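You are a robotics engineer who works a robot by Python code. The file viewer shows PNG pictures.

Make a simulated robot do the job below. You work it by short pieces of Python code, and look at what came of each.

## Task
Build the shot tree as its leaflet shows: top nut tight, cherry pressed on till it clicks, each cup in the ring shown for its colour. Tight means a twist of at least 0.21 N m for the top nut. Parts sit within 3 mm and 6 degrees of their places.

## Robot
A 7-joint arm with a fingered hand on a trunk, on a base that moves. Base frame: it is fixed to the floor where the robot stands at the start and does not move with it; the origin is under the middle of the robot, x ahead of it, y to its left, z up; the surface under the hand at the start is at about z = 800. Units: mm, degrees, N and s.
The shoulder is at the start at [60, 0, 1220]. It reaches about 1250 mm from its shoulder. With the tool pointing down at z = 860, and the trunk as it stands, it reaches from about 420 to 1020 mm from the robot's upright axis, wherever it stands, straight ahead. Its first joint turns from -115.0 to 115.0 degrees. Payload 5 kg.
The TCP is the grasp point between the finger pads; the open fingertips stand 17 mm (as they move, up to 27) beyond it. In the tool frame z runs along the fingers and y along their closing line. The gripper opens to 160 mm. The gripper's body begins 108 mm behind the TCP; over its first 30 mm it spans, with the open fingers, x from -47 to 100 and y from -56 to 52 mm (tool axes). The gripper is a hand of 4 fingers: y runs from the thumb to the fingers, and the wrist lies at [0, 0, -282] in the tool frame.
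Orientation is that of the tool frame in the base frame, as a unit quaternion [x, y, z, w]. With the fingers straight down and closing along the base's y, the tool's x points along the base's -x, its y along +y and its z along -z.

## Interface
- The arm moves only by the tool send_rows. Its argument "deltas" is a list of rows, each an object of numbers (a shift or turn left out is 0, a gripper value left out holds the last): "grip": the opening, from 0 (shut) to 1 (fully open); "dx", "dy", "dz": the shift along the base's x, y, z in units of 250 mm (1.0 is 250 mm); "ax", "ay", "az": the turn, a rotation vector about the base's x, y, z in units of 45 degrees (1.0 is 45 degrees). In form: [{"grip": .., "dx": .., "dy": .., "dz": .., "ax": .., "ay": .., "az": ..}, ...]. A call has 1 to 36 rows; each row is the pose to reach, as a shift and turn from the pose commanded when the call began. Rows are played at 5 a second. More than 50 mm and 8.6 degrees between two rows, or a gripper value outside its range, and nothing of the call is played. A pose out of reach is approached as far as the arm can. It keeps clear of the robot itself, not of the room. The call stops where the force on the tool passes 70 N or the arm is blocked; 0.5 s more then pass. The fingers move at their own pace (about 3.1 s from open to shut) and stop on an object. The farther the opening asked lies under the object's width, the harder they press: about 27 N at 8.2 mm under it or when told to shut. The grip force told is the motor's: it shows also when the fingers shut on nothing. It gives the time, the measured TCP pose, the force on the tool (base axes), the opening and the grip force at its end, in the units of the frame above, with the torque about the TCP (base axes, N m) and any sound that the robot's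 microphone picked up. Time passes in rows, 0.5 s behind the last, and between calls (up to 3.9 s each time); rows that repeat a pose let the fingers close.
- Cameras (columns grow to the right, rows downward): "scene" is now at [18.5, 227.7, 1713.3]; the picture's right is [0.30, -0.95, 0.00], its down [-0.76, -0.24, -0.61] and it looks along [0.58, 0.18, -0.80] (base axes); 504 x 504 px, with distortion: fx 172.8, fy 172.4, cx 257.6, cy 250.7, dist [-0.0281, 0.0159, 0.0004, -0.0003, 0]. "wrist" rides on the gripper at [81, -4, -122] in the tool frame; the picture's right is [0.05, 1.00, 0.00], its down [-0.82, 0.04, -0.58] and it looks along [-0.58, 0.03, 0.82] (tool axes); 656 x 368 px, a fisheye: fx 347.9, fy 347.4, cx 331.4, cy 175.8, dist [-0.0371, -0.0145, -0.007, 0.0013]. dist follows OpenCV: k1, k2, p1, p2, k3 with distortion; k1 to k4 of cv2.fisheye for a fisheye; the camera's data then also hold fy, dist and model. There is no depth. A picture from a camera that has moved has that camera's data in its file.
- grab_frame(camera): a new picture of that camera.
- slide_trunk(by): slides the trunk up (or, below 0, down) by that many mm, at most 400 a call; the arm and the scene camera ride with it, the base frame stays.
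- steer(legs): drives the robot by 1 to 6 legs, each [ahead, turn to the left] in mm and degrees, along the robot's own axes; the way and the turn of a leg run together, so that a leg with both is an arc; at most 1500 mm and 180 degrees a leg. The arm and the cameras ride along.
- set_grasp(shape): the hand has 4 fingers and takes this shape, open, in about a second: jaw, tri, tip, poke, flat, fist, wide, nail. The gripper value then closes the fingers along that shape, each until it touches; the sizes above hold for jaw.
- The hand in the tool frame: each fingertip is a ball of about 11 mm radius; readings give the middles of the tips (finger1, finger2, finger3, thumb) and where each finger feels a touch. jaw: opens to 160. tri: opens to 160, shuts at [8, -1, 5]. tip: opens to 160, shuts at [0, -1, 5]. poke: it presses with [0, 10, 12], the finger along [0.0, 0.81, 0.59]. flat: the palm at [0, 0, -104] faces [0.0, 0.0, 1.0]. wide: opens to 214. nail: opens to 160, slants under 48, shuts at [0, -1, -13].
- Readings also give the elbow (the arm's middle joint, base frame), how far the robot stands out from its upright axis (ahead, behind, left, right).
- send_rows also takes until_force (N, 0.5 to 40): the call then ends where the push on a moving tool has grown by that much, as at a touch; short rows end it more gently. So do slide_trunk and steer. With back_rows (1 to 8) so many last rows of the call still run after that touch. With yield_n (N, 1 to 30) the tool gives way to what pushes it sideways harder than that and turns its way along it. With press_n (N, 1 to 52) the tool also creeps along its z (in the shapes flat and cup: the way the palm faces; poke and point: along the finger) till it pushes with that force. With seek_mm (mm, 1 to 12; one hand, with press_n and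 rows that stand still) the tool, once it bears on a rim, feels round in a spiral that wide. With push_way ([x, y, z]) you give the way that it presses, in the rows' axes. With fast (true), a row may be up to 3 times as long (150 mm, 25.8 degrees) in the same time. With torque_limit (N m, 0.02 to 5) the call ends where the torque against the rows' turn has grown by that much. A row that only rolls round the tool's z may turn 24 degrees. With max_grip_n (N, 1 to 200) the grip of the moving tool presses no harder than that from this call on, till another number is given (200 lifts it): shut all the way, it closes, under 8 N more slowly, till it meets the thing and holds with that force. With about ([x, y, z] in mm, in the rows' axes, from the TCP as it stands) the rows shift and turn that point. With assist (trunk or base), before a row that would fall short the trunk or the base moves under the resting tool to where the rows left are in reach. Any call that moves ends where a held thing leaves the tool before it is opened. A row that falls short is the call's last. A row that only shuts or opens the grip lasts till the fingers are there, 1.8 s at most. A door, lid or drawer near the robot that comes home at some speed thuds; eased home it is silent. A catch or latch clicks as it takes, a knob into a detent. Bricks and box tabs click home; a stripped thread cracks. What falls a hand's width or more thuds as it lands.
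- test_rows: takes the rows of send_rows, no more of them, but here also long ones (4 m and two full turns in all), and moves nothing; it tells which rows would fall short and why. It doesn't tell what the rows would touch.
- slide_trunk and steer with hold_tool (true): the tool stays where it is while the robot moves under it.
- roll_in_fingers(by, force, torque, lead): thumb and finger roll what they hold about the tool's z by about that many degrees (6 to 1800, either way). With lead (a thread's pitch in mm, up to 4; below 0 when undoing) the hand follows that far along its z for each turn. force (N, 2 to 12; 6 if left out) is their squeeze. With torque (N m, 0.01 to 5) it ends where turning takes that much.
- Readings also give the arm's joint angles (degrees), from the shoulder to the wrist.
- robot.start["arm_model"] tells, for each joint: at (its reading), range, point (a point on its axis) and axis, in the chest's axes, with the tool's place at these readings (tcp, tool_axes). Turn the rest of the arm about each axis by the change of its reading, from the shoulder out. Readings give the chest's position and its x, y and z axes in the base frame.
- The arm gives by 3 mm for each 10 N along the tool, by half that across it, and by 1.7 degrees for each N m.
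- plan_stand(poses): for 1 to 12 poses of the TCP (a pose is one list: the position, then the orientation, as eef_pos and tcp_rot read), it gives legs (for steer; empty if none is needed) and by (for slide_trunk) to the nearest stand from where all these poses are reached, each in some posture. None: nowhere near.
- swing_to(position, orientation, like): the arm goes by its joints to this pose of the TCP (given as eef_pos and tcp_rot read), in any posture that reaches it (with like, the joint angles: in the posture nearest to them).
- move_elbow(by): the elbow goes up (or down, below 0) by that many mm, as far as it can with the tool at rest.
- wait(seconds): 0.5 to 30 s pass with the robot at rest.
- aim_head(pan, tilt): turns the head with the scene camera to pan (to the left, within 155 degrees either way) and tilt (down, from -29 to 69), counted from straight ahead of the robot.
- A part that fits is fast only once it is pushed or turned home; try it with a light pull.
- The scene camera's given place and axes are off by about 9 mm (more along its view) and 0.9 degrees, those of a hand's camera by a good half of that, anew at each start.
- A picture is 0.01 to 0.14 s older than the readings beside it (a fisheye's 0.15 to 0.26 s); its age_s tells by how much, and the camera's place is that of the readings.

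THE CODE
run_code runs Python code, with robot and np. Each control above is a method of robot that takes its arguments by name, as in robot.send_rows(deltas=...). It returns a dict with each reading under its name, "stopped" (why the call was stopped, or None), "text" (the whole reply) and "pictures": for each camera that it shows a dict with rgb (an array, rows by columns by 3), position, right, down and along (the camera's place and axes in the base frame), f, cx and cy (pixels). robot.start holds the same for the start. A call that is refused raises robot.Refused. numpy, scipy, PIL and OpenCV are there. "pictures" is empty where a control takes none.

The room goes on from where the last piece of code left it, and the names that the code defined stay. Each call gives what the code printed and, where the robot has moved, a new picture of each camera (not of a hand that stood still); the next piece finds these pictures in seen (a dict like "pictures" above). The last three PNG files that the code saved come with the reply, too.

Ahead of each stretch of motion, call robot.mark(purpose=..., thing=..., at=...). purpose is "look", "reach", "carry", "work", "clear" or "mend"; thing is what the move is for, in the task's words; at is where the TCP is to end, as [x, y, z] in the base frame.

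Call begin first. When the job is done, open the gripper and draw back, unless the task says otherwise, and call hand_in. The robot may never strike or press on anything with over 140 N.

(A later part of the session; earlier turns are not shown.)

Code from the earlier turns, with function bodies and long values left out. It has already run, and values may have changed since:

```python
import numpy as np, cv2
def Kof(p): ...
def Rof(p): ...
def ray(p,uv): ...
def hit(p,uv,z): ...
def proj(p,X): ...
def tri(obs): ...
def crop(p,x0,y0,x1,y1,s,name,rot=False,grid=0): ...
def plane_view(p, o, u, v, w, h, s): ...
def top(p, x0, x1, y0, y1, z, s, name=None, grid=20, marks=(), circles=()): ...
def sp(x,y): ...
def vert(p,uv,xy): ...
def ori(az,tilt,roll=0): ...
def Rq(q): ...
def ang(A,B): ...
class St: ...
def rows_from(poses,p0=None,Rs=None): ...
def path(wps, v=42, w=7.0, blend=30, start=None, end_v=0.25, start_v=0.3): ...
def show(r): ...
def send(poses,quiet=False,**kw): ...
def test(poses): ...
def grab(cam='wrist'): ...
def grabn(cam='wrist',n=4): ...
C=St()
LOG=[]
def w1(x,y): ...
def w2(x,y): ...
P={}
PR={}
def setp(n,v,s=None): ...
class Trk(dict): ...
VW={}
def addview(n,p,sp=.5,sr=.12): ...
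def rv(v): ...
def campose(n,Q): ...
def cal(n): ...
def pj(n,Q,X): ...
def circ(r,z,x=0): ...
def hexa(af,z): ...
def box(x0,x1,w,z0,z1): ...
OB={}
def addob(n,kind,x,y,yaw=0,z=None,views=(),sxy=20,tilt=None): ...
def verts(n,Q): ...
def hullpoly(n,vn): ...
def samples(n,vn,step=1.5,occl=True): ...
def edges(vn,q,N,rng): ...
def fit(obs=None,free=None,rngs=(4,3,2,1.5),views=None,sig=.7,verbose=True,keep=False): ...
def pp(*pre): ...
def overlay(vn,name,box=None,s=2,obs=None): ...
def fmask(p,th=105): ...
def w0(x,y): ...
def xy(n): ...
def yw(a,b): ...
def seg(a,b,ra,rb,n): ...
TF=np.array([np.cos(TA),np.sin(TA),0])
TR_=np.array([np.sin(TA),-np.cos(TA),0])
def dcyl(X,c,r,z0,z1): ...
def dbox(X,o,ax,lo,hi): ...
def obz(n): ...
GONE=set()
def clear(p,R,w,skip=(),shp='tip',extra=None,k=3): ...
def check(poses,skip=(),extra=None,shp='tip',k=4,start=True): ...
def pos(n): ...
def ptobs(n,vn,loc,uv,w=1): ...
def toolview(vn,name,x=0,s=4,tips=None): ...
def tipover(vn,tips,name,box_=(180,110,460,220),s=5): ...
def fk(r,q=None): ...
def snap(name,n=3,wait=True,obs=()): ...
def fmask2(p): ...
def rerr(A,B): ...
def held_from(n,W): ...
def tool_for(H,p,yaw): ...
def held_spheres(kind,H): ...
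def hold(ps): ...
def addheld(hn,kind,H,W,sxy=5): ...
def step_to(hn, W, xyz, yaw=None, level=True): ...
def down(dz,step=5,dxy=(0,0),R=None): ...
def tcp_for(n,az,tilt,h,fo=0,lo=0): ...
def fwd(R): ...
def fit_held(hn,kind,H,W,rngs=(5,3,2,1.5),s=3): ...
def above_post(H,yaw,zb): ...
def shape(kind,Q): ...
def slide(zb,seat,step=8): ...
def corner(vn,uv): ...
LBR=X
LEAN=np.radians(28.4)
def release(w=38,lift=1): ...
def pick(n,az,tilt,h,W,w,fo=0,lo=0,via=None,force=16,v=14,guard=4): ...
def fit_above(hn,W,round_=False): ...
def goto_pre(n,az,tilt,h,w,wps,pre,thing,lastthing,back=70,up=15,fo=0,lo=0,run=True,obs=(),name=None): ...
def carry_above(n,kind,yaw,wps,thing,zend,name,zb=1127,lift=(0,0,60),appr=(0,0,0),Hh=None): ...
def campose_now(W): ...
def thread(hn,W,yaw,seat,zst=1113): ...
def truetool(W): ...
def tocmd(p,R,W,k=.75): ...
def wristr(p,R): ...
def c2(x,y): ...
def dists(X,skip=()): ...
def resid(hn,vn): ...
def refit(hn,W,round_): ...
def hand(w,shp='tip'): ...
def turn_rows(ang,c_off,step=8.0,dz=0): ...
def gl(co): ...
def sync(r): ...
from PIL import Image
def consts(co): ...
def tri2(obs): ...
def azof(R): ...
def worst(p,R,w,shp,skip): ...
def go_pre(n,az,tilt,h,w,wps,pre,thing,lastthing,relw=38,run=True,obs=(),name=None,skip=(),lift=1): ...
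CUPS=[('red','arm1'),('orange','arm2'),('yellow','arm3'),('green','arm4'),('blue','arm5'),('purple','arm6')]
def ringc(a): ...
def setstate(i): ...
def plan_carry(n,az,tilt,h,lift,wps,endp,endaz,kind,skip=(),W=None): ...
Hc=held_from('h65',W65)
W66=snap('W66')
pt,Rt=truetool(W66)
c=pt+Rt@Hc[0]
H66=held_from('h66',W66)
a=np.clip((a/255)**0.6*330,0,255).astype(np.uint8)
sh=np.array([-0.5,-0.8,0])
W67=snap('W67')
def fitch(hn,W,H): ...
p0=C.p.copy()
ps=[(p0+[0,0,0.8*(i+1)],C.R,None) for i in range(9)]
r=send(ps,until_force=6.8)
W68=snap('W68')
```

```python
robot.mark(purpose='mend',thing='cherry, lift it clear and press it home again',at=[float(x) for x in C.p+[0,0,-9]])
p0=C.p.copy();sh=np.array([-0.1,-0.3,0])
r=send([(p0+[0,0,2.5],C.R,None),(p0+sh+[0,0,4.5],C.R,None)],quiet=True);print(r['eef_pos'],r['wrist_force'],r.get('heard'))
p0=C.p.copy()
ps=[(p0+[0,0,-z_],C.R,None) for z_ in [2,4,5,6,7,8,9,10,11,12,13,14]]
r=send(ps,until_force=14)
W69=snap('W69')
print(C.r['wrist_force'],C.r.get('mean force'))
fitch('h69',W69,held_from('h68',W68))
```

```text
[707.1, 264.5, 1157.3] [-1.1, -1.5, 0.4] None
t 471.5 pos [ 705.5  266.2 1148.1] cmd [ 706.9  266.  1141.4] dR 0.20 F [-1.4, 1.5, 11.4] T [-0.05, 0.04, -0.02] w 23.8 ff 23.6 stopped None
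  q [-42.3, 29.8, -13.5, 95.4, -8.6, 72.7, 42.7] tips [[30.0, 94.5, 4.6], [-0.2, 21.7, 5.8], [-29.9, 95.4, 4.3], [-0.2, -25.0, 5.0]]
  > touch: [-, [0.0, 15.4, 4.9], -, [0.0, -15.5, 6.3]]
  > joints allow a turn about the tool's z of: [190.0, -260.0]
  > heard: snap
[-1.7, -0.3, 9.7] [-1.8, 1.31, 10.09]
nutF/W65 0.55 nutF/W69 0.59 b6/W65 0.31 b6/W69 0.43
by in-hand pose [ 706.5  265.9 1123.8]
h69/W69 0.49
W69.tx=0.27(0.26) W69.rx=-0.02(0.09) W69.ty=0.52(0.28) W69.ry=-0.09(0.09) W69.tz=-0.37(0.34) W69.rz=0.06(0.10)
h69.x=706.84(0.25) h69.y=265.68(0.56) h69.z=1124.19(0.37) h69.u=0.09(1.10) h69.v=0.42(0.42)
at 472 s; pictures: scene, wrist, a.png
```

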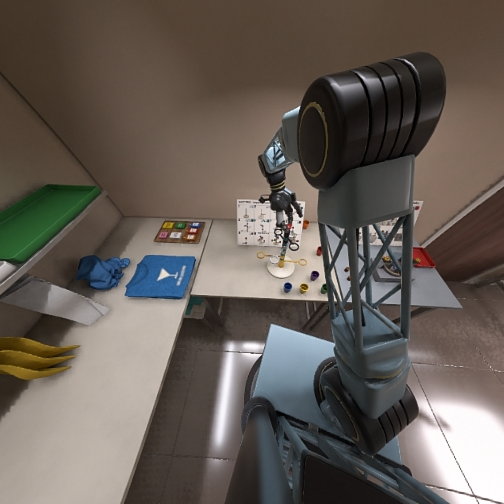

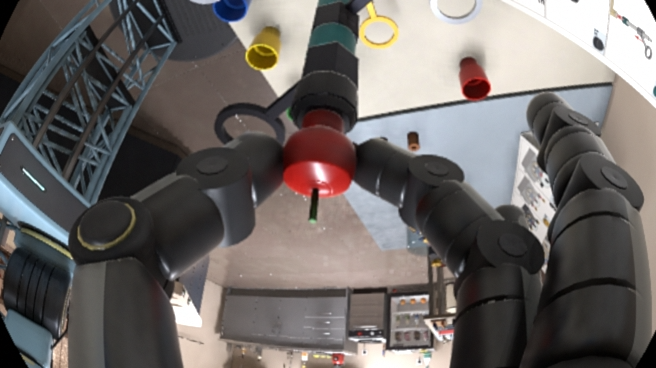

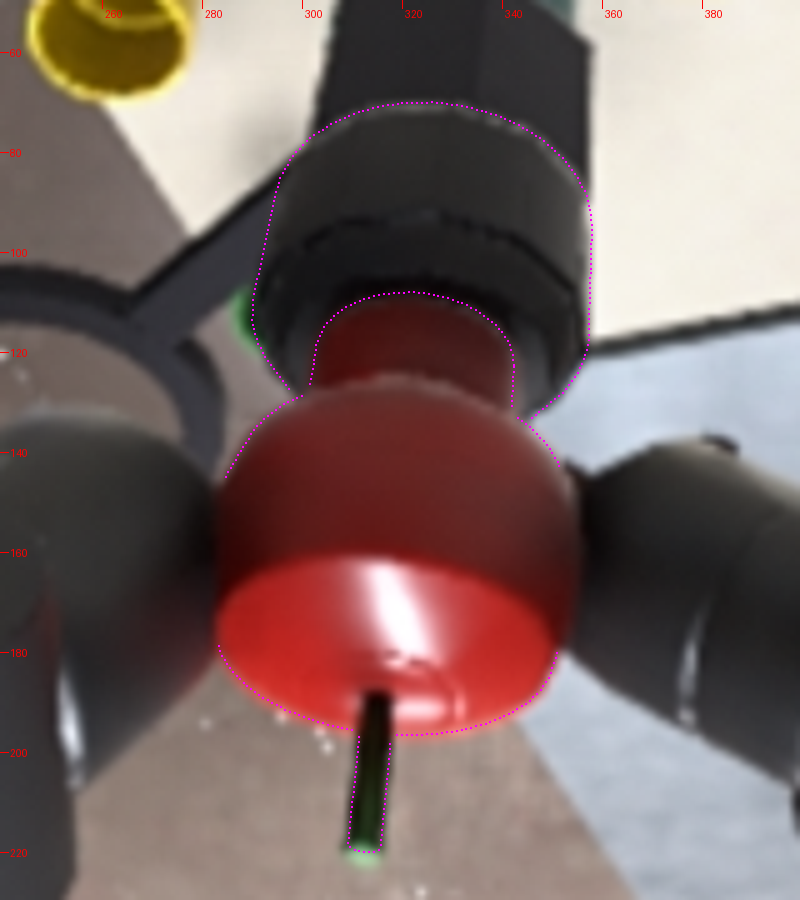

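```python
robot.mark(purpose='work',thing='cherry, very light pull to check it holds',at=[float(x) for x in C.p+[0,0,5.2]])
p0=C.p.copy()
ps=[(p0+[0,0,z_],C.R,None) for z_ in [1.5,3,4,4.7,5.2,5.2,5.2]]
r=send(ps)
print(r.get('mean force'),r.get('heard'))
W70=snap('W70')
print(C.r['wrist_force'],C.r.get('mean force'),C.r.get('heard'))
fitch('h70',W70,held_from('h69',W69))
```

```text
t 473.5 pos [ 707.   265.1 1147.9] cmd [ 706.9  266.  1146.6] dR 0.13 F [-2.1, 1.7, -2.4] T [-0.01, -0.02, -0.01] w 23.7 ff 24.5 stopped None
  q [-42.2, 29.7, -13.5, 95.4, -8.6, 72.7, 42.6] tips [[30.0, 94.5, 4.6], [-0.2, 21.7, 5.8], [-29.9, 95.4, 4.3], [0.3, -24.3, 4.1]]
  > mean force: [-1.83, 2.42, -1.92]
  > touch: [-, [0.9, 15.5, 5.1], -, [0.0, -15.8, 6.9]]
  > joints allow a turn about the tool's z of: [190.0, -260.0]
[-1.83, 2.42, -1.92] None
[-1.5, 2.4, -3.5] [-1.86, 1.95, -2.48] None
nutF/W65 0.55 nutF/W70 0.71 b6/W65 0.31 b6/W70 0.34
by in-hand pose [ 707.2  266.6 1125.7]
h70/W70 0.59
W70.tx=0.00(0.26) W70.rx=-0.04(0.09) W70.ty=0.32(0.29) W70.ry=-0.06(0.08) W70.tz=0.24(0.34) W70.rz=0.05(0.10)
h70.x=706.98(0.25) h70.y=266.51(0.59) h70.z=1124.93(0.39) h70.u=0.55(1.27) h70.v=0.39(0.46)
at 474 s; pictures: scene, wrist, a.png
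```

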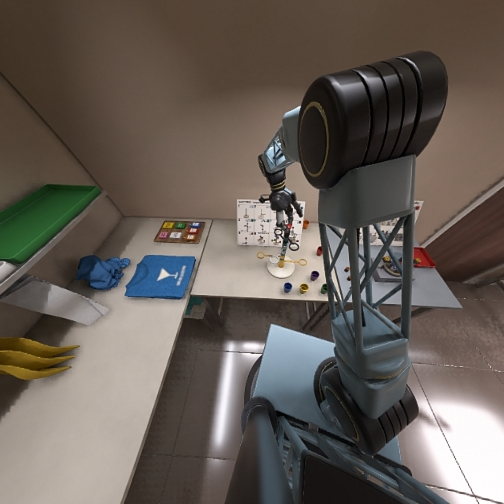

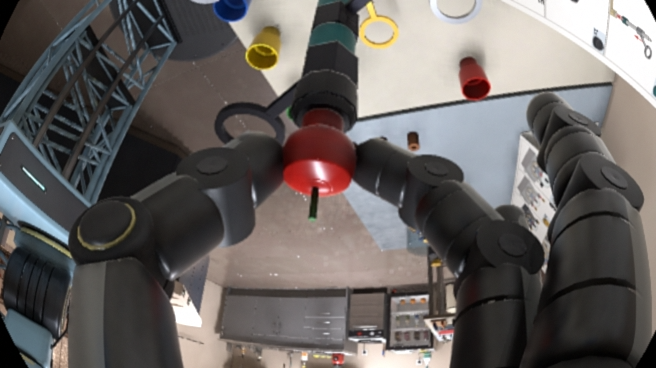

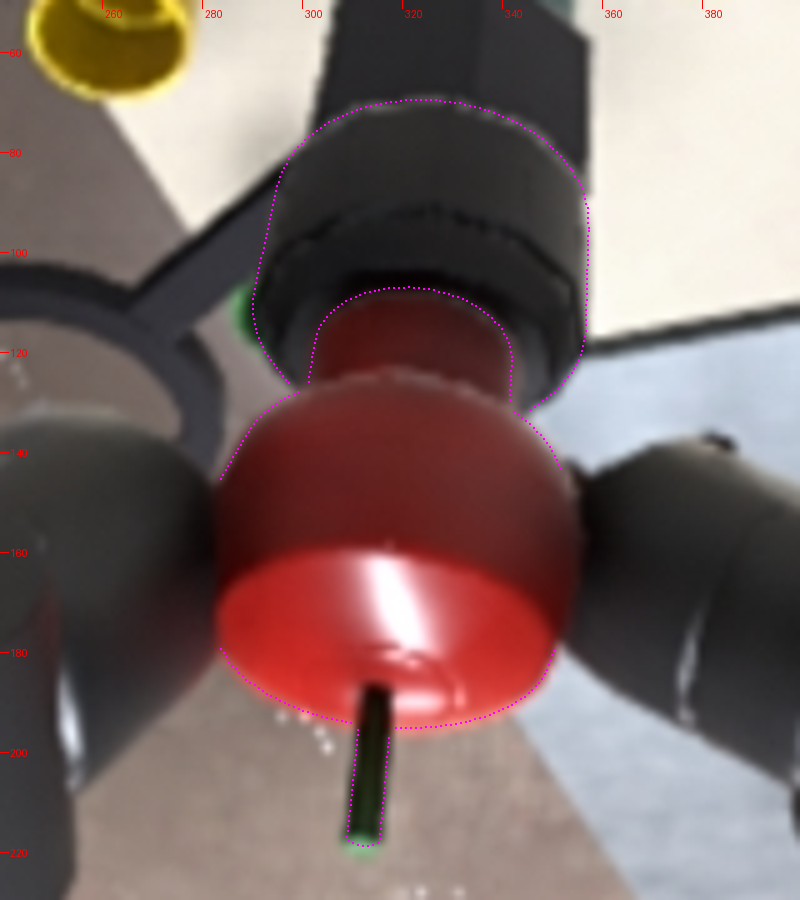

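```python
GONE.discard('cherryF');GONE.discard('nutF')
for c,a in CUPS:
    q=ringc(a);P[c+'F.x'],P[c+'F.y'],P[c+'F.z']=q[0],q[1],q[2]-25.8
print({a:ringc(a) for c,a in CUPS})
HC=45
for az in (75,85,95):
  for tilt in (15,20):
    pg,Rg=tcp_for('red',az,tilt,HC);print('pick',az,tilt,clear(pg,Rg,56,skip=('red',),k=2),clear(pg,Rg,40,skip=('red',),shp='grip',k=2))
for az in (55,65,75):
  for tilt in (15,20):
    pg,Rg=tcp_for('redF',az,tilt,HC);print('place',az,tilt,clear(pg,Rg,56,skip=('red','arm1'),k=1),clear(pg+[0,0,45],Rg,40,skip=('red','arm1'),shp='grip',k=1))
wps=[((708,264,1222),None,42),((790,150,1190),(-35,20),50),((865,40,1060),(45,20),56)]
ps=go_pre('red',85,20,HC,56,wps,70,'red cup','cherry',relw=42,run=False,lift=-0.5)
for p_,R_,g_ in ps[:9]: print(p_,clear(p_,R_,g_,k=2))
```

```text
{'arm1': array([734.1, 143.2, 866.2]), 'arm2': array([679.5, 386.6, 910.1]), 'arm3': array([801.6, 234.8, 954.1]), 'arm4': array([611.9, 295.3, 998.4]), 'arm5': array([ 762. ,  315.1, 1041.4]), 'arm6': array([ 649.2,  217.3, 1086. ])}
pick 75 15 [(14.0, 'arm1', 'idle-30'), (33.0, 'table', 'f2_0')] [(14.0, 'arm1', 'idle-30'), (25.7, 'table', 'gidle30')]
pick 75 20 [(16.3, 'arm1', 'idle-30'), (33.1, 'table', 'f2_0')] [(16.3, 'arm1', 'idle-30'), (23.2, 'table', 'gidle30')]
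pick 85 15 [(29.7, 'arm1', 'idle-30'), (33.0, 'table', 'f2_0')] [(25.7, 'table', 'gidle30'), (29.7, 'arm1', 'idle-30')]
pick 85 20 [(32.4, 'arm1', 'idle-30'), (33.1, 'table', 'f2_0')] [(23.2, 'table', 'gidle30'), (32.4, 'arm1', 'idle-30')]
pick 95 15 [(33.0, 'table', 'f2_0'), (37.6, 'purple', 'idle-30')] [(25.7, 'table', 'gidle30'), (37.6, 'purple', 'idle-30')]
pick 95 20 [(33.1, 'table', 'f2_0'), (38.6, 'purple', 'idle-30')] [(23.2, 'table', 'gidle30'), (38.6, 'purple', 'idle-30')]
place 55 15 [(37.8, 'blue', 'idle30')] [(30.4, 'arm2', 'gidle-30')]
place 55 20 [(35.3, 'blue', 'idle30')] [(31.2, 'arm3', 'gidle-30')]
place 65 15 [(39.9, 'blue', 'idle30')] [(38.2, 'arm6', 'palm')]
place 65 20 [(37.8, 'blue', 'idle30')] [(44.2, 'arm6', 'palm')]
place 75 15 [(29.8, 'yellow', 'idle30')] [(41.7, 'arm6', 'palm')]
place 75 20 [(26.8, 'yellow', 'idle30')] [(50.3, 'arm6', 'palm')]
rows 33 clear [(1.1, 'cherryF', 'f2_0', 0), (2.3, 'nutF', 'f2_0', 0), (20.1, 'post', 'f2_0', 0), (25.1, 'arm6', 'f2_0', 0), (46.6, 'red', 'f2_0', 32)]
rows 28 clear [(35.1, 'cherryF', 'th_0', 0), (46.6, 'red', 'f2_0', 26), (64.7, 'nutF', 'idle30', 13), (68.9, 'arm6', 'idle30', 14), (75.4, 'post', 'idle30', 14)]
every row is in reach
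fingertips at the last pose, as now bent (base frame): [[773.0, 2.0, 905.0], [848.0, 24.0, 914.0], [778.0, 58.0, 926.0], [895.0, 19.0, 916.0]]
rows 8 clear [(32.4, 'arm1', 'idle-30', 6), (33.1, 'table', 'f2_0', 6), (43.3, 'purple', 'idle-30', 6), (93.9, 'bush2', 'cam', 6)]
[ 706.9  266.  1146.4] [(6.6, 'cherryF', 'f2_0'), (6.9, 'nutF', 'f2_0')]
[ 706.9  266.  1146.1] [(6.6, 'cherryF', 'f2_0'), (6.9, 'nutF', 'f2_0')]
[ 707.1  265.7 1158.5] [(6.9, 'cherryF', 'f2_0'), (14.5, 'nutF', 'f2_0')]
[ 707.5  265.  1185.5] [(13.3, 'cherryF', 'f2_0'), (38.2, 'nutF', 'f2_0')]
[ 709.6  261.9 1204.9] [(28.9, 'cherryF', 'f2_0'), (57.6, 'nutF', 'f2_0')]
[ 715.8  253.2 1214.4] [(34.7, 'cherryF', 'th_0'), (69.4, 'nutF', 'f2_0')]
[ 726.1  238.9 1214.9] [(38.4, 'cherryF', 'th_0'), (72.0, 'nutF', 'th_0')]
[ 735.2  226.2 1211.4] [(45.5, 'cherryF', 'th_0'), (72.8, 'nutF', 'th_0')]
[ 743.9  214.1 1208. ] [(54.7, 'cherryF', 'th_0'), (77.3, 'nutF', 'th_0')]
at 474 s; pictures: scene, wrist
```

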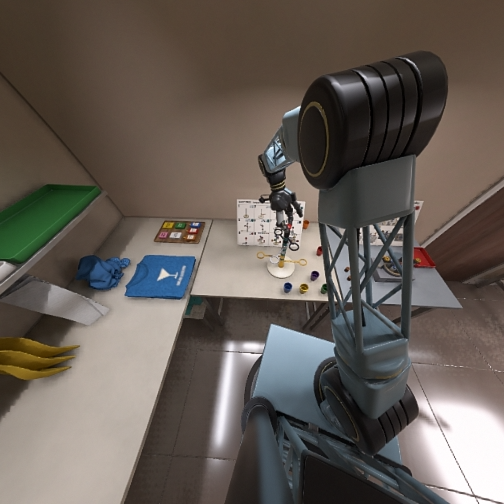

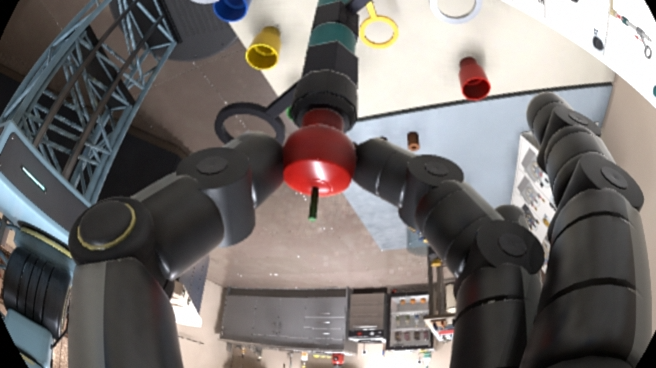

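```python
wps=[((708,264,1222),(-88,22),42),((790,150,1190),(-30,20),50),((862,35,1060),(35,20),56)]
W71=go_pre('red',80,20,HC,56,wps,70,'red cup','cherry',relw=42,lift=-0.5,name='W71')
print([ (l.get('heard')) for l in LOG[-3:] if isinstance(l,dict)])
```

```text
rows 31 clear [(1.1, 'cherryF', 'f2_0', 0), (2.3, 'nutF', 'f2_0', 0), (20.1, 'post', 'f2_0', 0), (25.1, 'arm6', 'f2_0', 0), (46.6, 'red', 'f2_0', 30)]
rows 26 clear [(36.4, 'cherryF', 'th_0', 0), (46.6, 'red', 'f2_0', 24), (67.7, 'nutF', 'idle30', 11), (72.6, 'arm6', 'idle30', 12), (74.3, 'purple', 'idle30', 24)]
every row is in reach
fingertips at the last pose, as now bent (base frame): [[769.0, 11.0, 905.0], [846.0, 27.0, 914.0], [779.0, 66.0, 926.0], [892.0, 18.0, 916.0]]
rows 8 clear [(23.5, 'arm1', 'idle-30', 6), (33.1, 'table', 'f2_0', 6), (39.3, 'purple', 'idle30', 6), (93.4, 'bush2', 'cam', 6)]
t 482.0 pos [868.6  19.7 919. ] cmd [867.3  21.8 917.4] dR 0.24 F [-0.8, -0.1, -0.3] T [0.0, -0.02, -0.01] w 54.2 ff 0.1 stopped None
  q [36.0, 55.0, 42.4, 98.5, -22.9, 36.6, -159.7] tips [[30.3, 124.7, -15.1], [-0.2, 38.8, 7.2], [-30.2, 123.4, -12.9], [0.1, -39.7, 4.5]]
  > joints allow a turn about the tool's z of: [360.0, -40.0]
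red/W71 0.47
W71.tx=-0.05(0.36) W71.rx=-0.05(0.09) W71.ty=0.02(0.35) W71.ry=-0.02(0.10) W71.tz=0.56(0.44) W71.rz=-0.02(0.12)
red.x=872.72(0.24) red.y=46.89(0.24)
bias [ 0.1 -3.1  2.7] [ 0.1 -0.  -0.2] [524.3, -225.2, 1478.0]
[None, None, None]
at 483 s; pictures: scene, wrist, a.png
```

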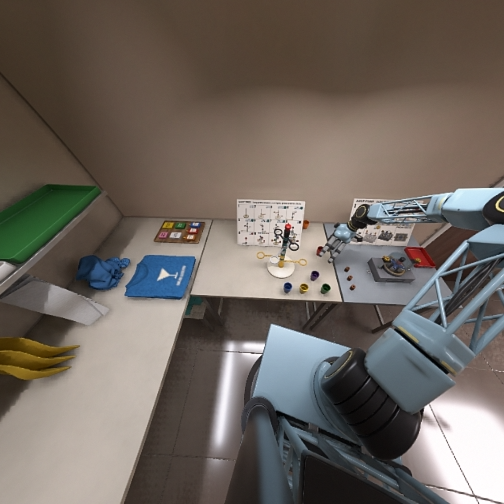

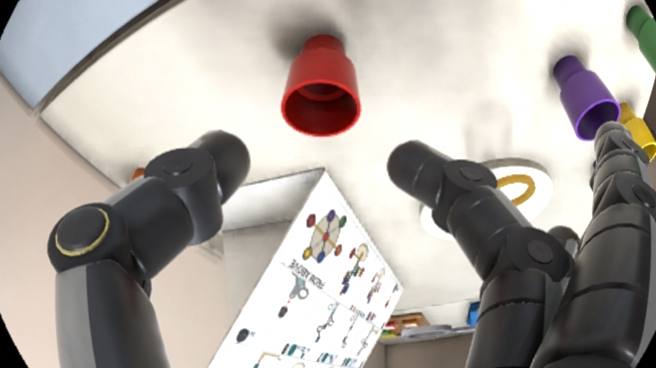

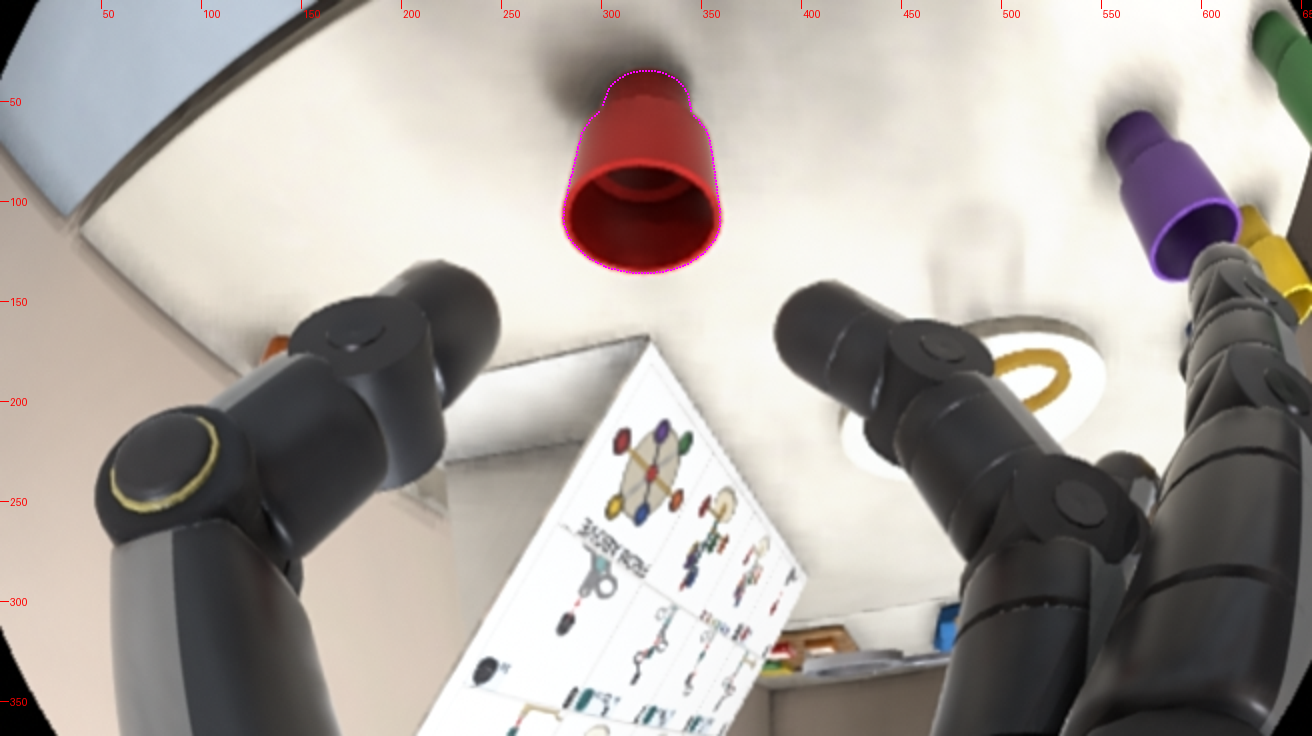

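```python
def cup_plan(c,az,tilt,endaz,lift,wps,p1=None,R1=None,W=None,zup=14):
    a=dict(CUPS)[c];pg,Rg=tcp_for(c,az,tilt,HC,0,-0.5);H=(Rg.T@(pos(c)-pg),Rg.T)
    pe,Re=tool_for(H,ringc(a)+[0,0,zup],endaz-az)
    if W is not None: pe,Re=tocmd(pe,Re,W,k=0.4)
    p1=pg if p1 is None else p1;R1=Rg if R1 is None else R1
    lift=-Rg[:,2]*lift if np.isscalar(lift) else np.array(lift,float)
    w=[(p1+lift,R1,40)]+[(np.array(p,float),ori(a_,tilt),40) for p,a_ in wps]+[(pe+[0,0,16],Re,40),(pe,Re,40)]
    pa=path(w,start=(p1,R1,40),blend=45,v=38,w=7.5)
    check(pa,skip=(c,),extra=held_spheres('cup',H),shp='grip',k=6,start=False)
    return pa,H
def cup_fit(c,W,H):
    a=dict(CUPS)[c];vn=W['name'];hn='h'+vn[1:]
    OB[a]['views']=[vn]
    for k_,s_ in zip('xyaz',(.7,.7,1.2,.7)): PR[a+'.'+k_]=(P[a+'.'+k_],s_)
    addheld(hn,'cup',H,W,2)
    fit([a,hn],rngs=(5,4,3,2,1.5),free=lambda k:k.startswith((a+'.',hn+'.')))
    pp(a,hn);q=ringc(a);print('ring',q,'cup off',pos(hn)-q)
    Hh=held_from(hn,W);print('cup axis at the pinch, in tool',Hh[0]+Hh[1]@[0,0,HC])
    overlay(vn,'a.png',box=(190,0,460,260),s=3.5,obs=[a,hn])
    return hn
def cup_carry(c,W,az,tilt,endaz,lift,wps,name,via=None,zup=14):
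    pg,Rg=tcp_for(c,az,tilt,HC,0,-0.5);pc,Rc=tocmd(pg,Rg,W)
    r=send(path(([(pc+via,Rc,56)] if via is not None else [])+[(pc,Rc,56)],v=15,blend=15),until_force=4)
    if r['stopped']: return None
    pa,H=cup_plan(c,az,tilt,endaz,lift,wps,C.p,C.R,W,zup)
    r=send([(C.p,C.R,0)],max_grip_n=9);C.g=r['gripper_width']
    if not 34<C.g<46: print('odd grip');return None
    robot.mark(purpose='carry',thing=c+' cup into its ring',at=[float(x) for x in pa[-1][0]-[0,0,zup+26]])
    r=send(hold(pa));GONE.add(c)
    Wn=snap(name);cup_fit(c,Wn,H);Wn['H']=H;return Wn
pa,H=cup_plan('red',80,20,68,[0,0,75],[((810,85,950),74)])
test([tcp_for('red',80,20,HC)+(56,)]+pa);print(len(pa))
```

```text
rows 10 clear [(14.7, 'arm1', 'held', 8), (18.1, 'table', 'held', 0), (41.5, 'purple', 'idle30', 0), (46.1, 'arm6', 'palm', 7), (52.4, 'arm3', 'gidle-30', 7), (52.5, 'arm2', 'gidle-30', 8)]
every row is in reach
fingertips at the last pose, as now bent (base frame): [[605.0, 157.0, 936.0], [699.0, 157.0, 925.0], [628.0, 209.0, 954.0], [771.0, 127.0, 928.0]]
10
at 483 s; pictures: scene, wrist
```

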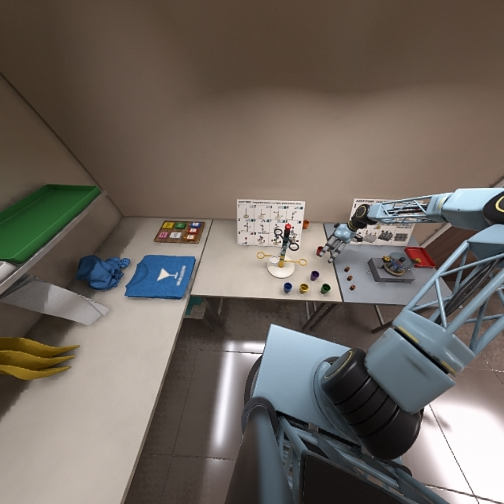

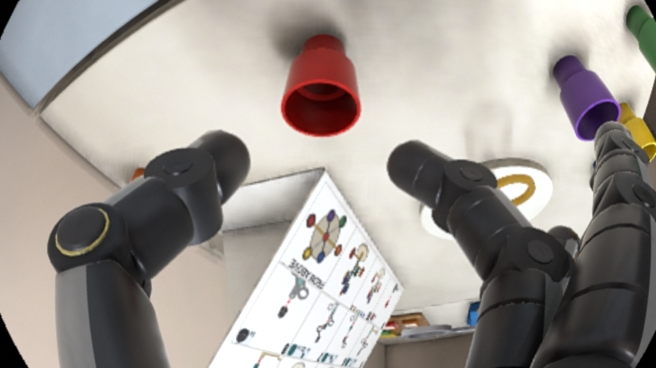

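```python
W72=cup_carry('red',W71,80,20,68,[0,0,75],[((810,85,950),74)],'W72')
```

```text
t 486.1 pos [872.4  44.8 850.5] cmd [871.7  47.2 848.9] dR 0.24 F [0.5, -0.4, 0.1] T [0.03, 0.01, -0.02] w 54.2 ff 0.1 stopped None
  q [32.6, 61.6, 40.9, 96.8, -29.8, 32.3, -154.7] tips [[30.3, 124.7, -15.1], [-0.2, 38.8, 7.2], [-30.2, 123.4, -12.9], [0.1, -39.7, 4.5]]
  > joints allow a turn about the tool's z of: [360.0, -40.0]
rows 10 clear [(12.2, 'arm1', 'held', 8), (15.6, 'table', 'held', 0), (40.2, 'purple', 'idle30', 0), (45.1, 'arm6', 'palm', 7), (51.9, 'arm2', 'gidle-30', 8), (52.2, 'arm3', 'gidle-30', 7)]
t 487.7 pos [872.4  45.  850.5] cmd [871.7  47.2 848.9] dR 0.24 F [-0.8, 0.6, 0.0] T [0.0, -0.01, 0.0] w 37.2 ff 9.3 stopped None
  q [32.6, 61.6, 40.8, 96.8, -29.8, 32.2, -154.7] tips [[30.3, 111.1, -3.9], [-0.3, 29.5, 5.8], [-30.2, 110.1, -2.7], [-0.3, -32.9, 3.4]]
  > mean force: [0.05, 0.04, 0.12]
  > touch: [-, [1.6, 21.2, 5.2], -, [-0.7, -23.0, 4.6]]
  > joints allow a turn about the tool's z of: [360.0, -40.0]
t 490.2 pos [732.2 140.  929.7] cmd [732.9 142.8 927.5] dR 0.17 F [0.3, 0.0, 0.3] T [-0.02, -0.04, -0.01] w 38.3 ff 8.9 stopped None
  q [26.1, 41.8, 38.1, 122.7, -25.4, 15.0, -131.6] tips [[29.8, 98.7, 2.8], [-0.3, 29.5, 5.8], [-29.6, 95.4, 4.4], [-0.3, -32.9, 3.4]]
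  > touch: [-, [1.4, 21.1, 5.0], -, [-1.4, -22.1, 3.4]]
  > joints allow a turn about the tool's z of: [360.0, -80.0]
arm1/W72 0.31 h72/W72 0.42
arm1.x=705.83(0.36) arm1.y=265.70(0.26) arm1.a=-77.16(0.19) arm1.z=861.72(0.44)
h72.x=732.15(0.17) h72.y=140.42(0.25) h72.z=883.12(0.19) h72.u=0.21(0.58) h72.v=-0.18(0.35)
ring [733.6 144.  866.4] cup off [-1.4 -3.6 16.8]
cup axis at the pinch, in tool [ 0.9 -0.6  1.2]
Traceback (most recent call last):
  File "code135", line 1, in <module>
    W72=cup_carry('red',W71,80,20,68,[0,0,75],[((810,85,950),74)],'W72')
  File "code134", line 30, in cup_carry
    Wn=snap(name);cup_fit(c,Wn,H);Wn['H']=H;return Wn
                  ~~~~~~~^^^^^^^^
  File "code134", line 19, in cup_fit
    overlay(vn,'a.png',box=(190,0,460,260),s=3.5,obs=[a,hn])
    ~~~~~~~^^^^^^^^^^^^^^^^^^^^^^^^^^^^^^^^^^^^^^^^^^^^^^^^^
TypeError: 'float' object cannot be interpreted as an integer
at 491 s; pictures: scene, wrist
```

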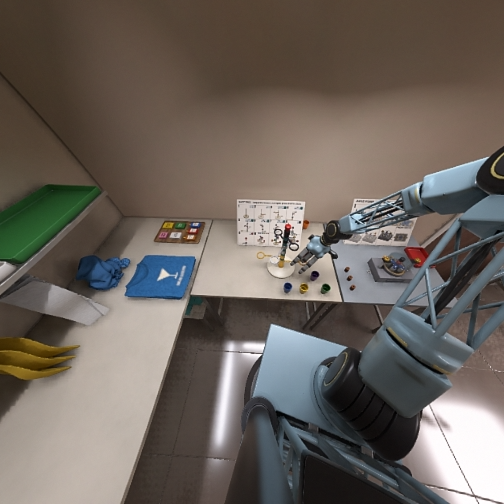

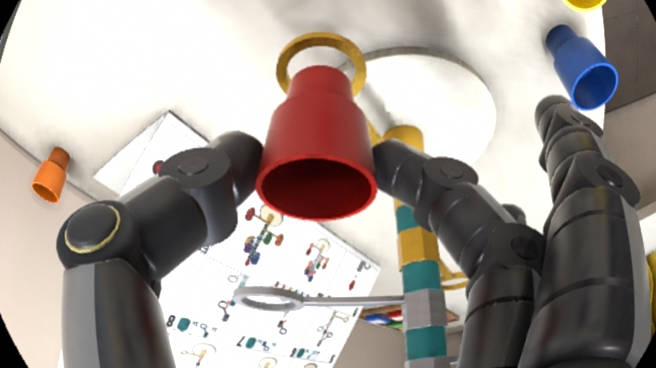

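```python
W72=VW['W72']
def cup_fit(c,W,H):
    a=dict(CUPS)[c];vn=W['name'];hn='h'+vn[1:]
    OB[a]['views']=[vn]
    for k_,s_ in zip('xyaz',(.7,.7,1.2,.7)): PR[a+'.'+k_]=(P[a+'.'+k_],s_)
    addheld(hn,'cup',H,W,2)
    fit([a,hn],rngs=(5,4,3,2,1.5),free=lambda k:k.startswith((a+'.',hn+'.')))
    pp(a,hn);q=ringc(a);print('ring',q,'cup off',pos(hn)-q)
    Hh=held_from(hn,W);print('cup axis at the pinch, in tool',Hh[0]+Hh[1]@[0,0,HC])
    overlay(vn,'a.png',box=(190,0,460,260),s=3,obs=[a,hn])
    return hn
overlay('W72','a.png',box=(190,0,460,260),s=3,obs=['arm1','h72'])
def cup_down_rows(c,W,off=(0,0),over=4):
    a=dict(CUPS)[c];hn='h'+W['name'][1:];q=ringc(a)+np.r_[off,0]
    p1,R1=step_to(hn,W,q+[0,0,7])
    ps=[((C.p+p1)/2+np.r_[(p1-C.p)[:2]*0.3,0],R1,None),(p1,R1,None)]
    tot=7+25.8+over;zs=list(np.arange(5,tot-8,5))+list(np.linspace(tot-8,tot,4))
    return ps+[(p1-[0,0,z_],R1,None) for z_ in zs]
ps=cup_down_rows('red',W72,off=(-0.1,-0.4));test(ps);print(len(ps),ps[-1][0])
```

```text
every row is in reach
fingertips at the last pose, as now bent (base frame): [[633.0, 157.0, 870.0], [708.0, 158.0, 877.0], [658.0, 208.0, 888.0], [766.0, 134.0, 879.0]]
11 [734.4 146.2 880.9]
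at 491 s; pictures: scene, wrist, a.png
```

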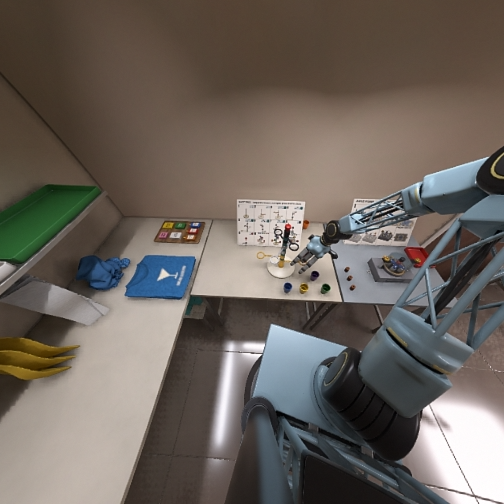

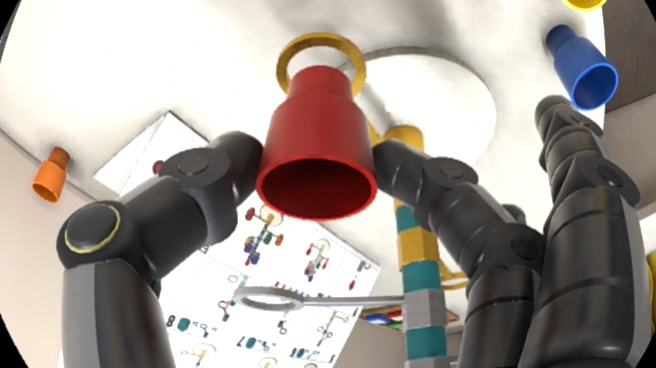

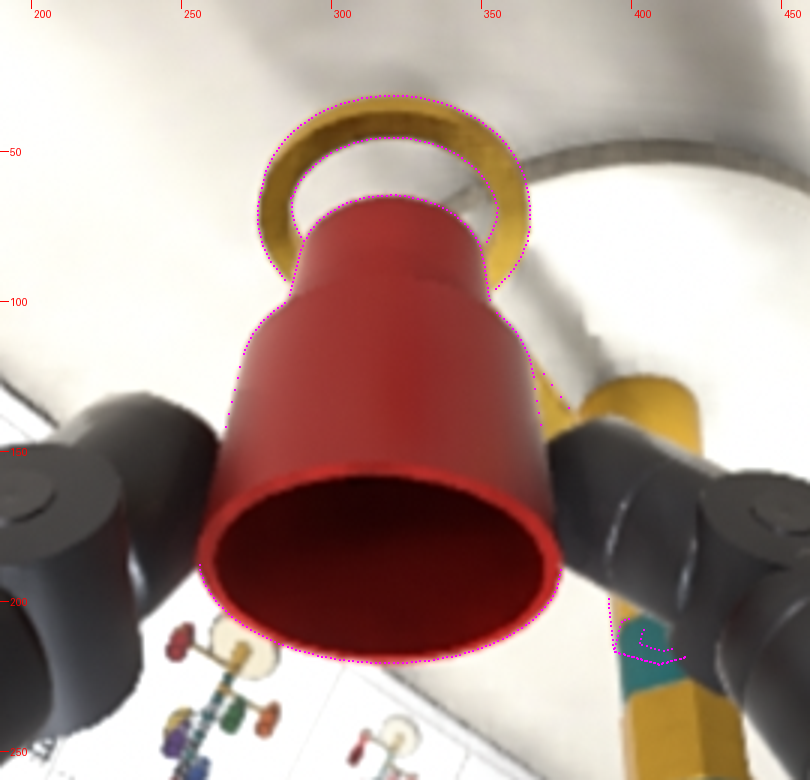

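```python
def cup_seat(c,W,ps,name):
    a=dict(CUPS)[c];hn0='h'+W['name'][1:];H=held_from(hn0,W)
    r=send(ps,until_force=1.6)
    Wn=snap(name);hn='h'+name[1:]
    addheld(hn,'cup',H,Wn,2)
    OB[a]['views']=[W['name'],name]
    fit([a,hn],rngs=(4,3,2,1.5),free=lambda k:k.startswith((name+'.',hn+'.')))
    pp(name,hn);print('seat error',pos(hn)-ringc(a)+[0,0,25.8],'F',C.r.get('mean force'))
    overlay(name,'a.png',box=(190,0,460,260),s=3,obs=[a,hn]);return Wn
W73=cup_seat('red',W72,ps,'W73')
```

```text
t 493.2 pos [736.4 144.9 890.8] cmd [736.4 144.9 890.8] dR 0.00 F [-0.2, -0.8, 0.7] T [0.0, 0.01, -0.02] w 38.6 ff 9.1 stopped stopped in row 10: the force on the tool changed by as much as was asked; the commanded pose now lies on the row's line, as far along as the tool got
  q [22.3, 45.3, 33.8, 121.7, -27.5, 11.5, -130.3] tips [[29.8, 98.7, 2.8], [-0.3, 29.5, 5.8], [-29.6, 95.4, 4.4], [-0.4, -32.1, 4.0]]
  > touch: [-, [2.2, 20.6, 4.4], -, [0.4, -22.7, 3.2]]
  > joints allow a turn about the tool's z of: [360.0, -80.0]
  > stopped in row 10: the force on the tool changed by as much as was asked; the commanded pose now lies on the row's line, as far along as the tool got
arm1/W72 0.31 arm1/W73 0.67 h73/W73 0.33
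W73.tx=0.74(0.31) W73.rx=-0.07(0.09) W73.ty=0.31(0.33) W73.ry=0.11(0.09) W73.tz=0.13(0.37) W73.rz=0.02(0.11)
h73.x=735.70(0.37) h73.y=143.69(0.38) h73.z=843.98(0.34) h73.u=-3.21(1.00) h73.v=0.93(0.58)
seat error [ 2.1 -0.4  3.4] F [-0.52, -0.71, 0.0]
at 494 s; pictures: scene, wrist, a.png
```

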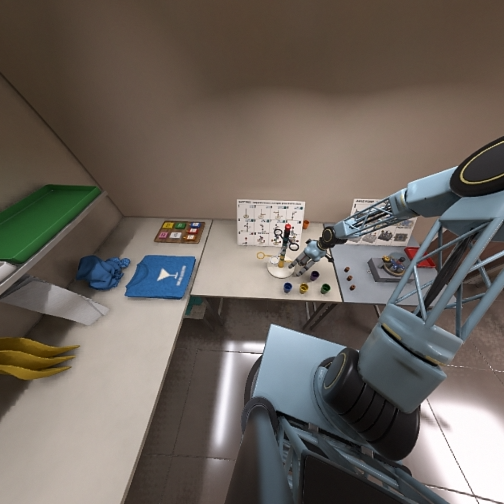

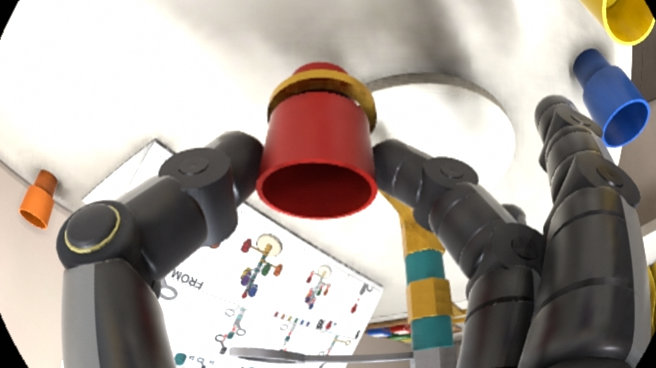

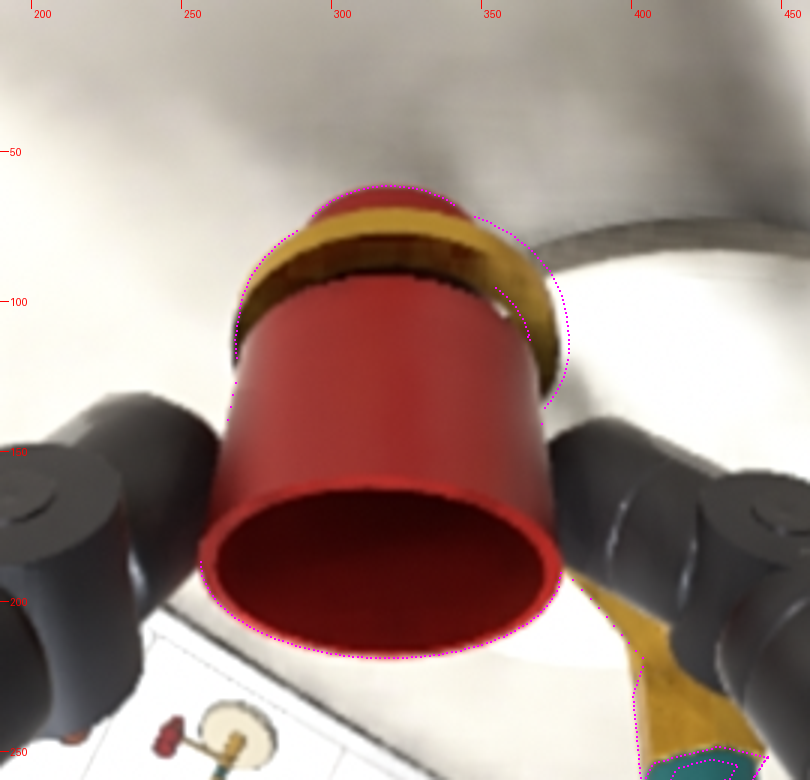

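```python
p0=C.p.copy();sh=np.array([-2.3,-1.9,0])
ps=[(p0+sh*0.7+[0,0,-0.5],C.R,None)]+[(p0+sh+[0,0,-z_],C.R,None) for z_ in (1.5,3,4.5,6,7)]
W74=cup_seat('red',W73,ps,'W74')
```

```text
t 495.3 pos [732.2 142.7 887.1] cmd [732.2 142.7 887.1] dR 0.00 F [0.7, -1.0, 1.5] T [0.02, -0.01, 0.0] w 38.6 ff 8.9 stopped stopped in row 5: the force on the tool changed by as much as was asked; the commanded pose now lies on the row's line, as far along as the tool got
  q [22.4, 45.5, 33.6, 122.0, -27.8, 10.9, -130.2] tips [[29.8, 98.7, 2.8], [-0.3, 29.5, 5.8], [-29.6, 95.4, 4.4], [-0.5, -32.9, 4.1]]
  > touch: [-, [1.6, 20.8, 4.9], -, [-1.9, -21.5, 3.2]]
  > joints allow a turn about the tool's z of: [360.0, -80.0]
  > stopped in row 5: the force on the tool changed by as much as was asked; the commanded pose now lies on the row's line, as far along as the tool got
arm1/W73 0.69 arm1/W74 0.82 h74/W74 0.26
W74.tx=0.77(0.29) W74.rx=-0.07(0.09) W74.ty=0.48(0.32) W74.ry=0.01(0.09) W74.tz=0.28(0.35) W74.rz=0.09(0.11)
h74.x=732.41(0.26) h74.y=142.99(0.36) h74.z=841.06(0.39) h74.u=-0.63(1.31) h74.v=0.41(0.64)
seat error [-1.2 -1.1  0.5] F [-0.18, 0.09, 1.43]
at 496 s; pictures: scene, wrist, a.png
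```

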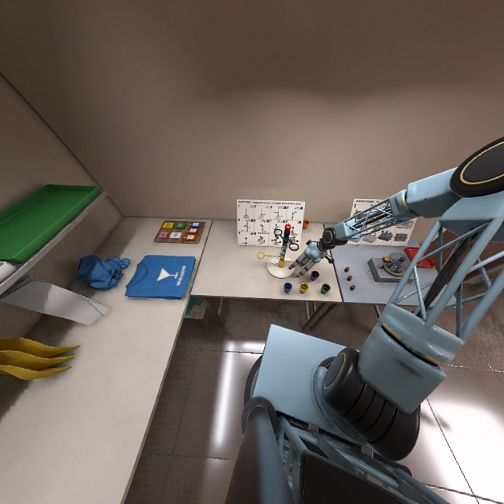

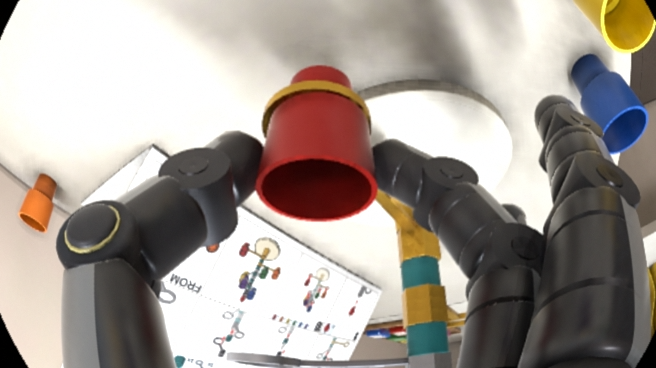

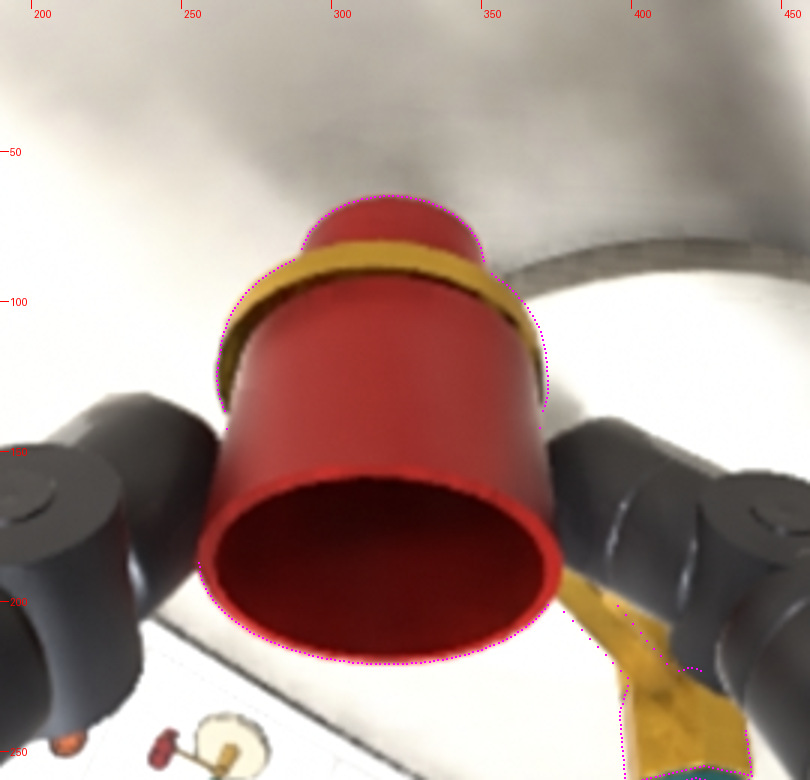

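```python
def placed(c,hn):
    for k_ in 'xyz': P[c+'F.'+k_]=P[hn+'.'+k_]
    GONE.discard(c+'F');GONE.add(c)
placed('red','h74')
def table_(c,azs,tilts,place):
    a=dict(CUPS)[c];n=c+'F' if place else c
    for tilt in tilts:
        row=[]
        for az in azs:
            pg,Rg=tcp_for(n,az,tilt,HC);sk=(c,c+'F')+((a,) if place else ())
            m=min([clear(pg,Rg,56,skip=sk,shp='tip',k=1)[0],clear(pg,Rg,40,skip=sk,shp='grip',k=1)[0]]+[clear(pg+[0,0,z_],Rg,40,skip=sk,shp='grip',k=1)[0] for z_ in (30,60)])
            row.append('%3d %-7s'%(m[0],m[1][:7]))
        print('%-8s %2d'%(n,tilt),' '.join(row))
    print('           ',' '.join('%3d        '%x for x in azs))
table_('orange',range(15,70,6),(5,10,15,20,25),False)
table_('orange',range(-90,41,10),(5,10,15,20,25),True)
print(LBR,TR_,TF,LEAN,pos('orange'),OB['orange']['views'])
```

```text
orange    5   4 leaflet   8 leaflet  12 leaflet  13 leaflet  10 leaflet   7 leaflet   4 leaflet   0 leaflet  -5 leaflet  -1 leaflet
orange   10   4 leaflet   8 leaflet  10 leaflet   9 leaflet   8 leaflet   5 leaflet   3 leaflet   0 leaflet  -4 leaflet   0 leaflet
orange   15   4 leaflet   7 leaflet   7 leaflet   7 leaflet   6 leaflet   5 leaflet   2 leaflet   0 leaflet  -4 leaflet   0 leaflet
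orange   20   3 leaflet   4 leaflet   5 leaflet   5 leaflet   5 leaflet   4 leaflet   2 leaflet   0 leaflet  -3 leaflet   1 leaflet
orange   25   0 leaflet   2 leaflet   3 leaflet   4 leaflet   4 leaflet   4 leaflet   2 leaflet   1 leaflet  -2 leaflet   2 leaflet
             15          21          27          33          39          45          51          57          63          69        
orangeF   5   9 arm5     23 arm5     34 arm5     25 arm4     17 arm4     12 arm4     11 arm4     14 arm4     20 arm4     26 arm4     24 arm5     23 arm5     19 arm5     12 arm5   
orangeF  10  13 arm5     27 arm5     40 arm4     30 arm4     20 arm4     14 arm4     11 arm4     11 arm4     16 arm4     24 arm4     27 arm4     24 arm4     23 arm5     14 arm5   
orangeF  15  16 arm5     30 arm5     44 arm5     34 arm4     24 arm4     16 arm4     11 arm4     10 arm4     13 arm4     19 arm4     25 arm4     17 arm4     13 arm4     13 arm4   
orangeF  20  19 arm5     33 arm5     47 arm5     38 arm4     27 arm4     18 arm4     12 arm4      9 arm4     10 arm4     15 arm4     21 arm4     10 arm4      2 arm4      2 arm4   
orangeF  25  21 arm5     35 arm5     50 arm5     42 arm4     31 arm4     21 arm4     13 arm4      9 arm4      8 arm4     10 arm4     14 arm4      5 arm4     -3 arm4     -8 arm4   
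            -90         -80         -70         -60         -50         -40         -30         -20         -10           0          10          20          30          40        
[891.4 174.6 805.7] [ 0.3 -1.   0. ] [1.  0.3 0. ] 0.49567350756638956 [1089.5  167.8  801.6] ['W0', 'W1', 'W18', 'W44', 'W45']
at 496 s; pictures: none, as the robot has not moved
```

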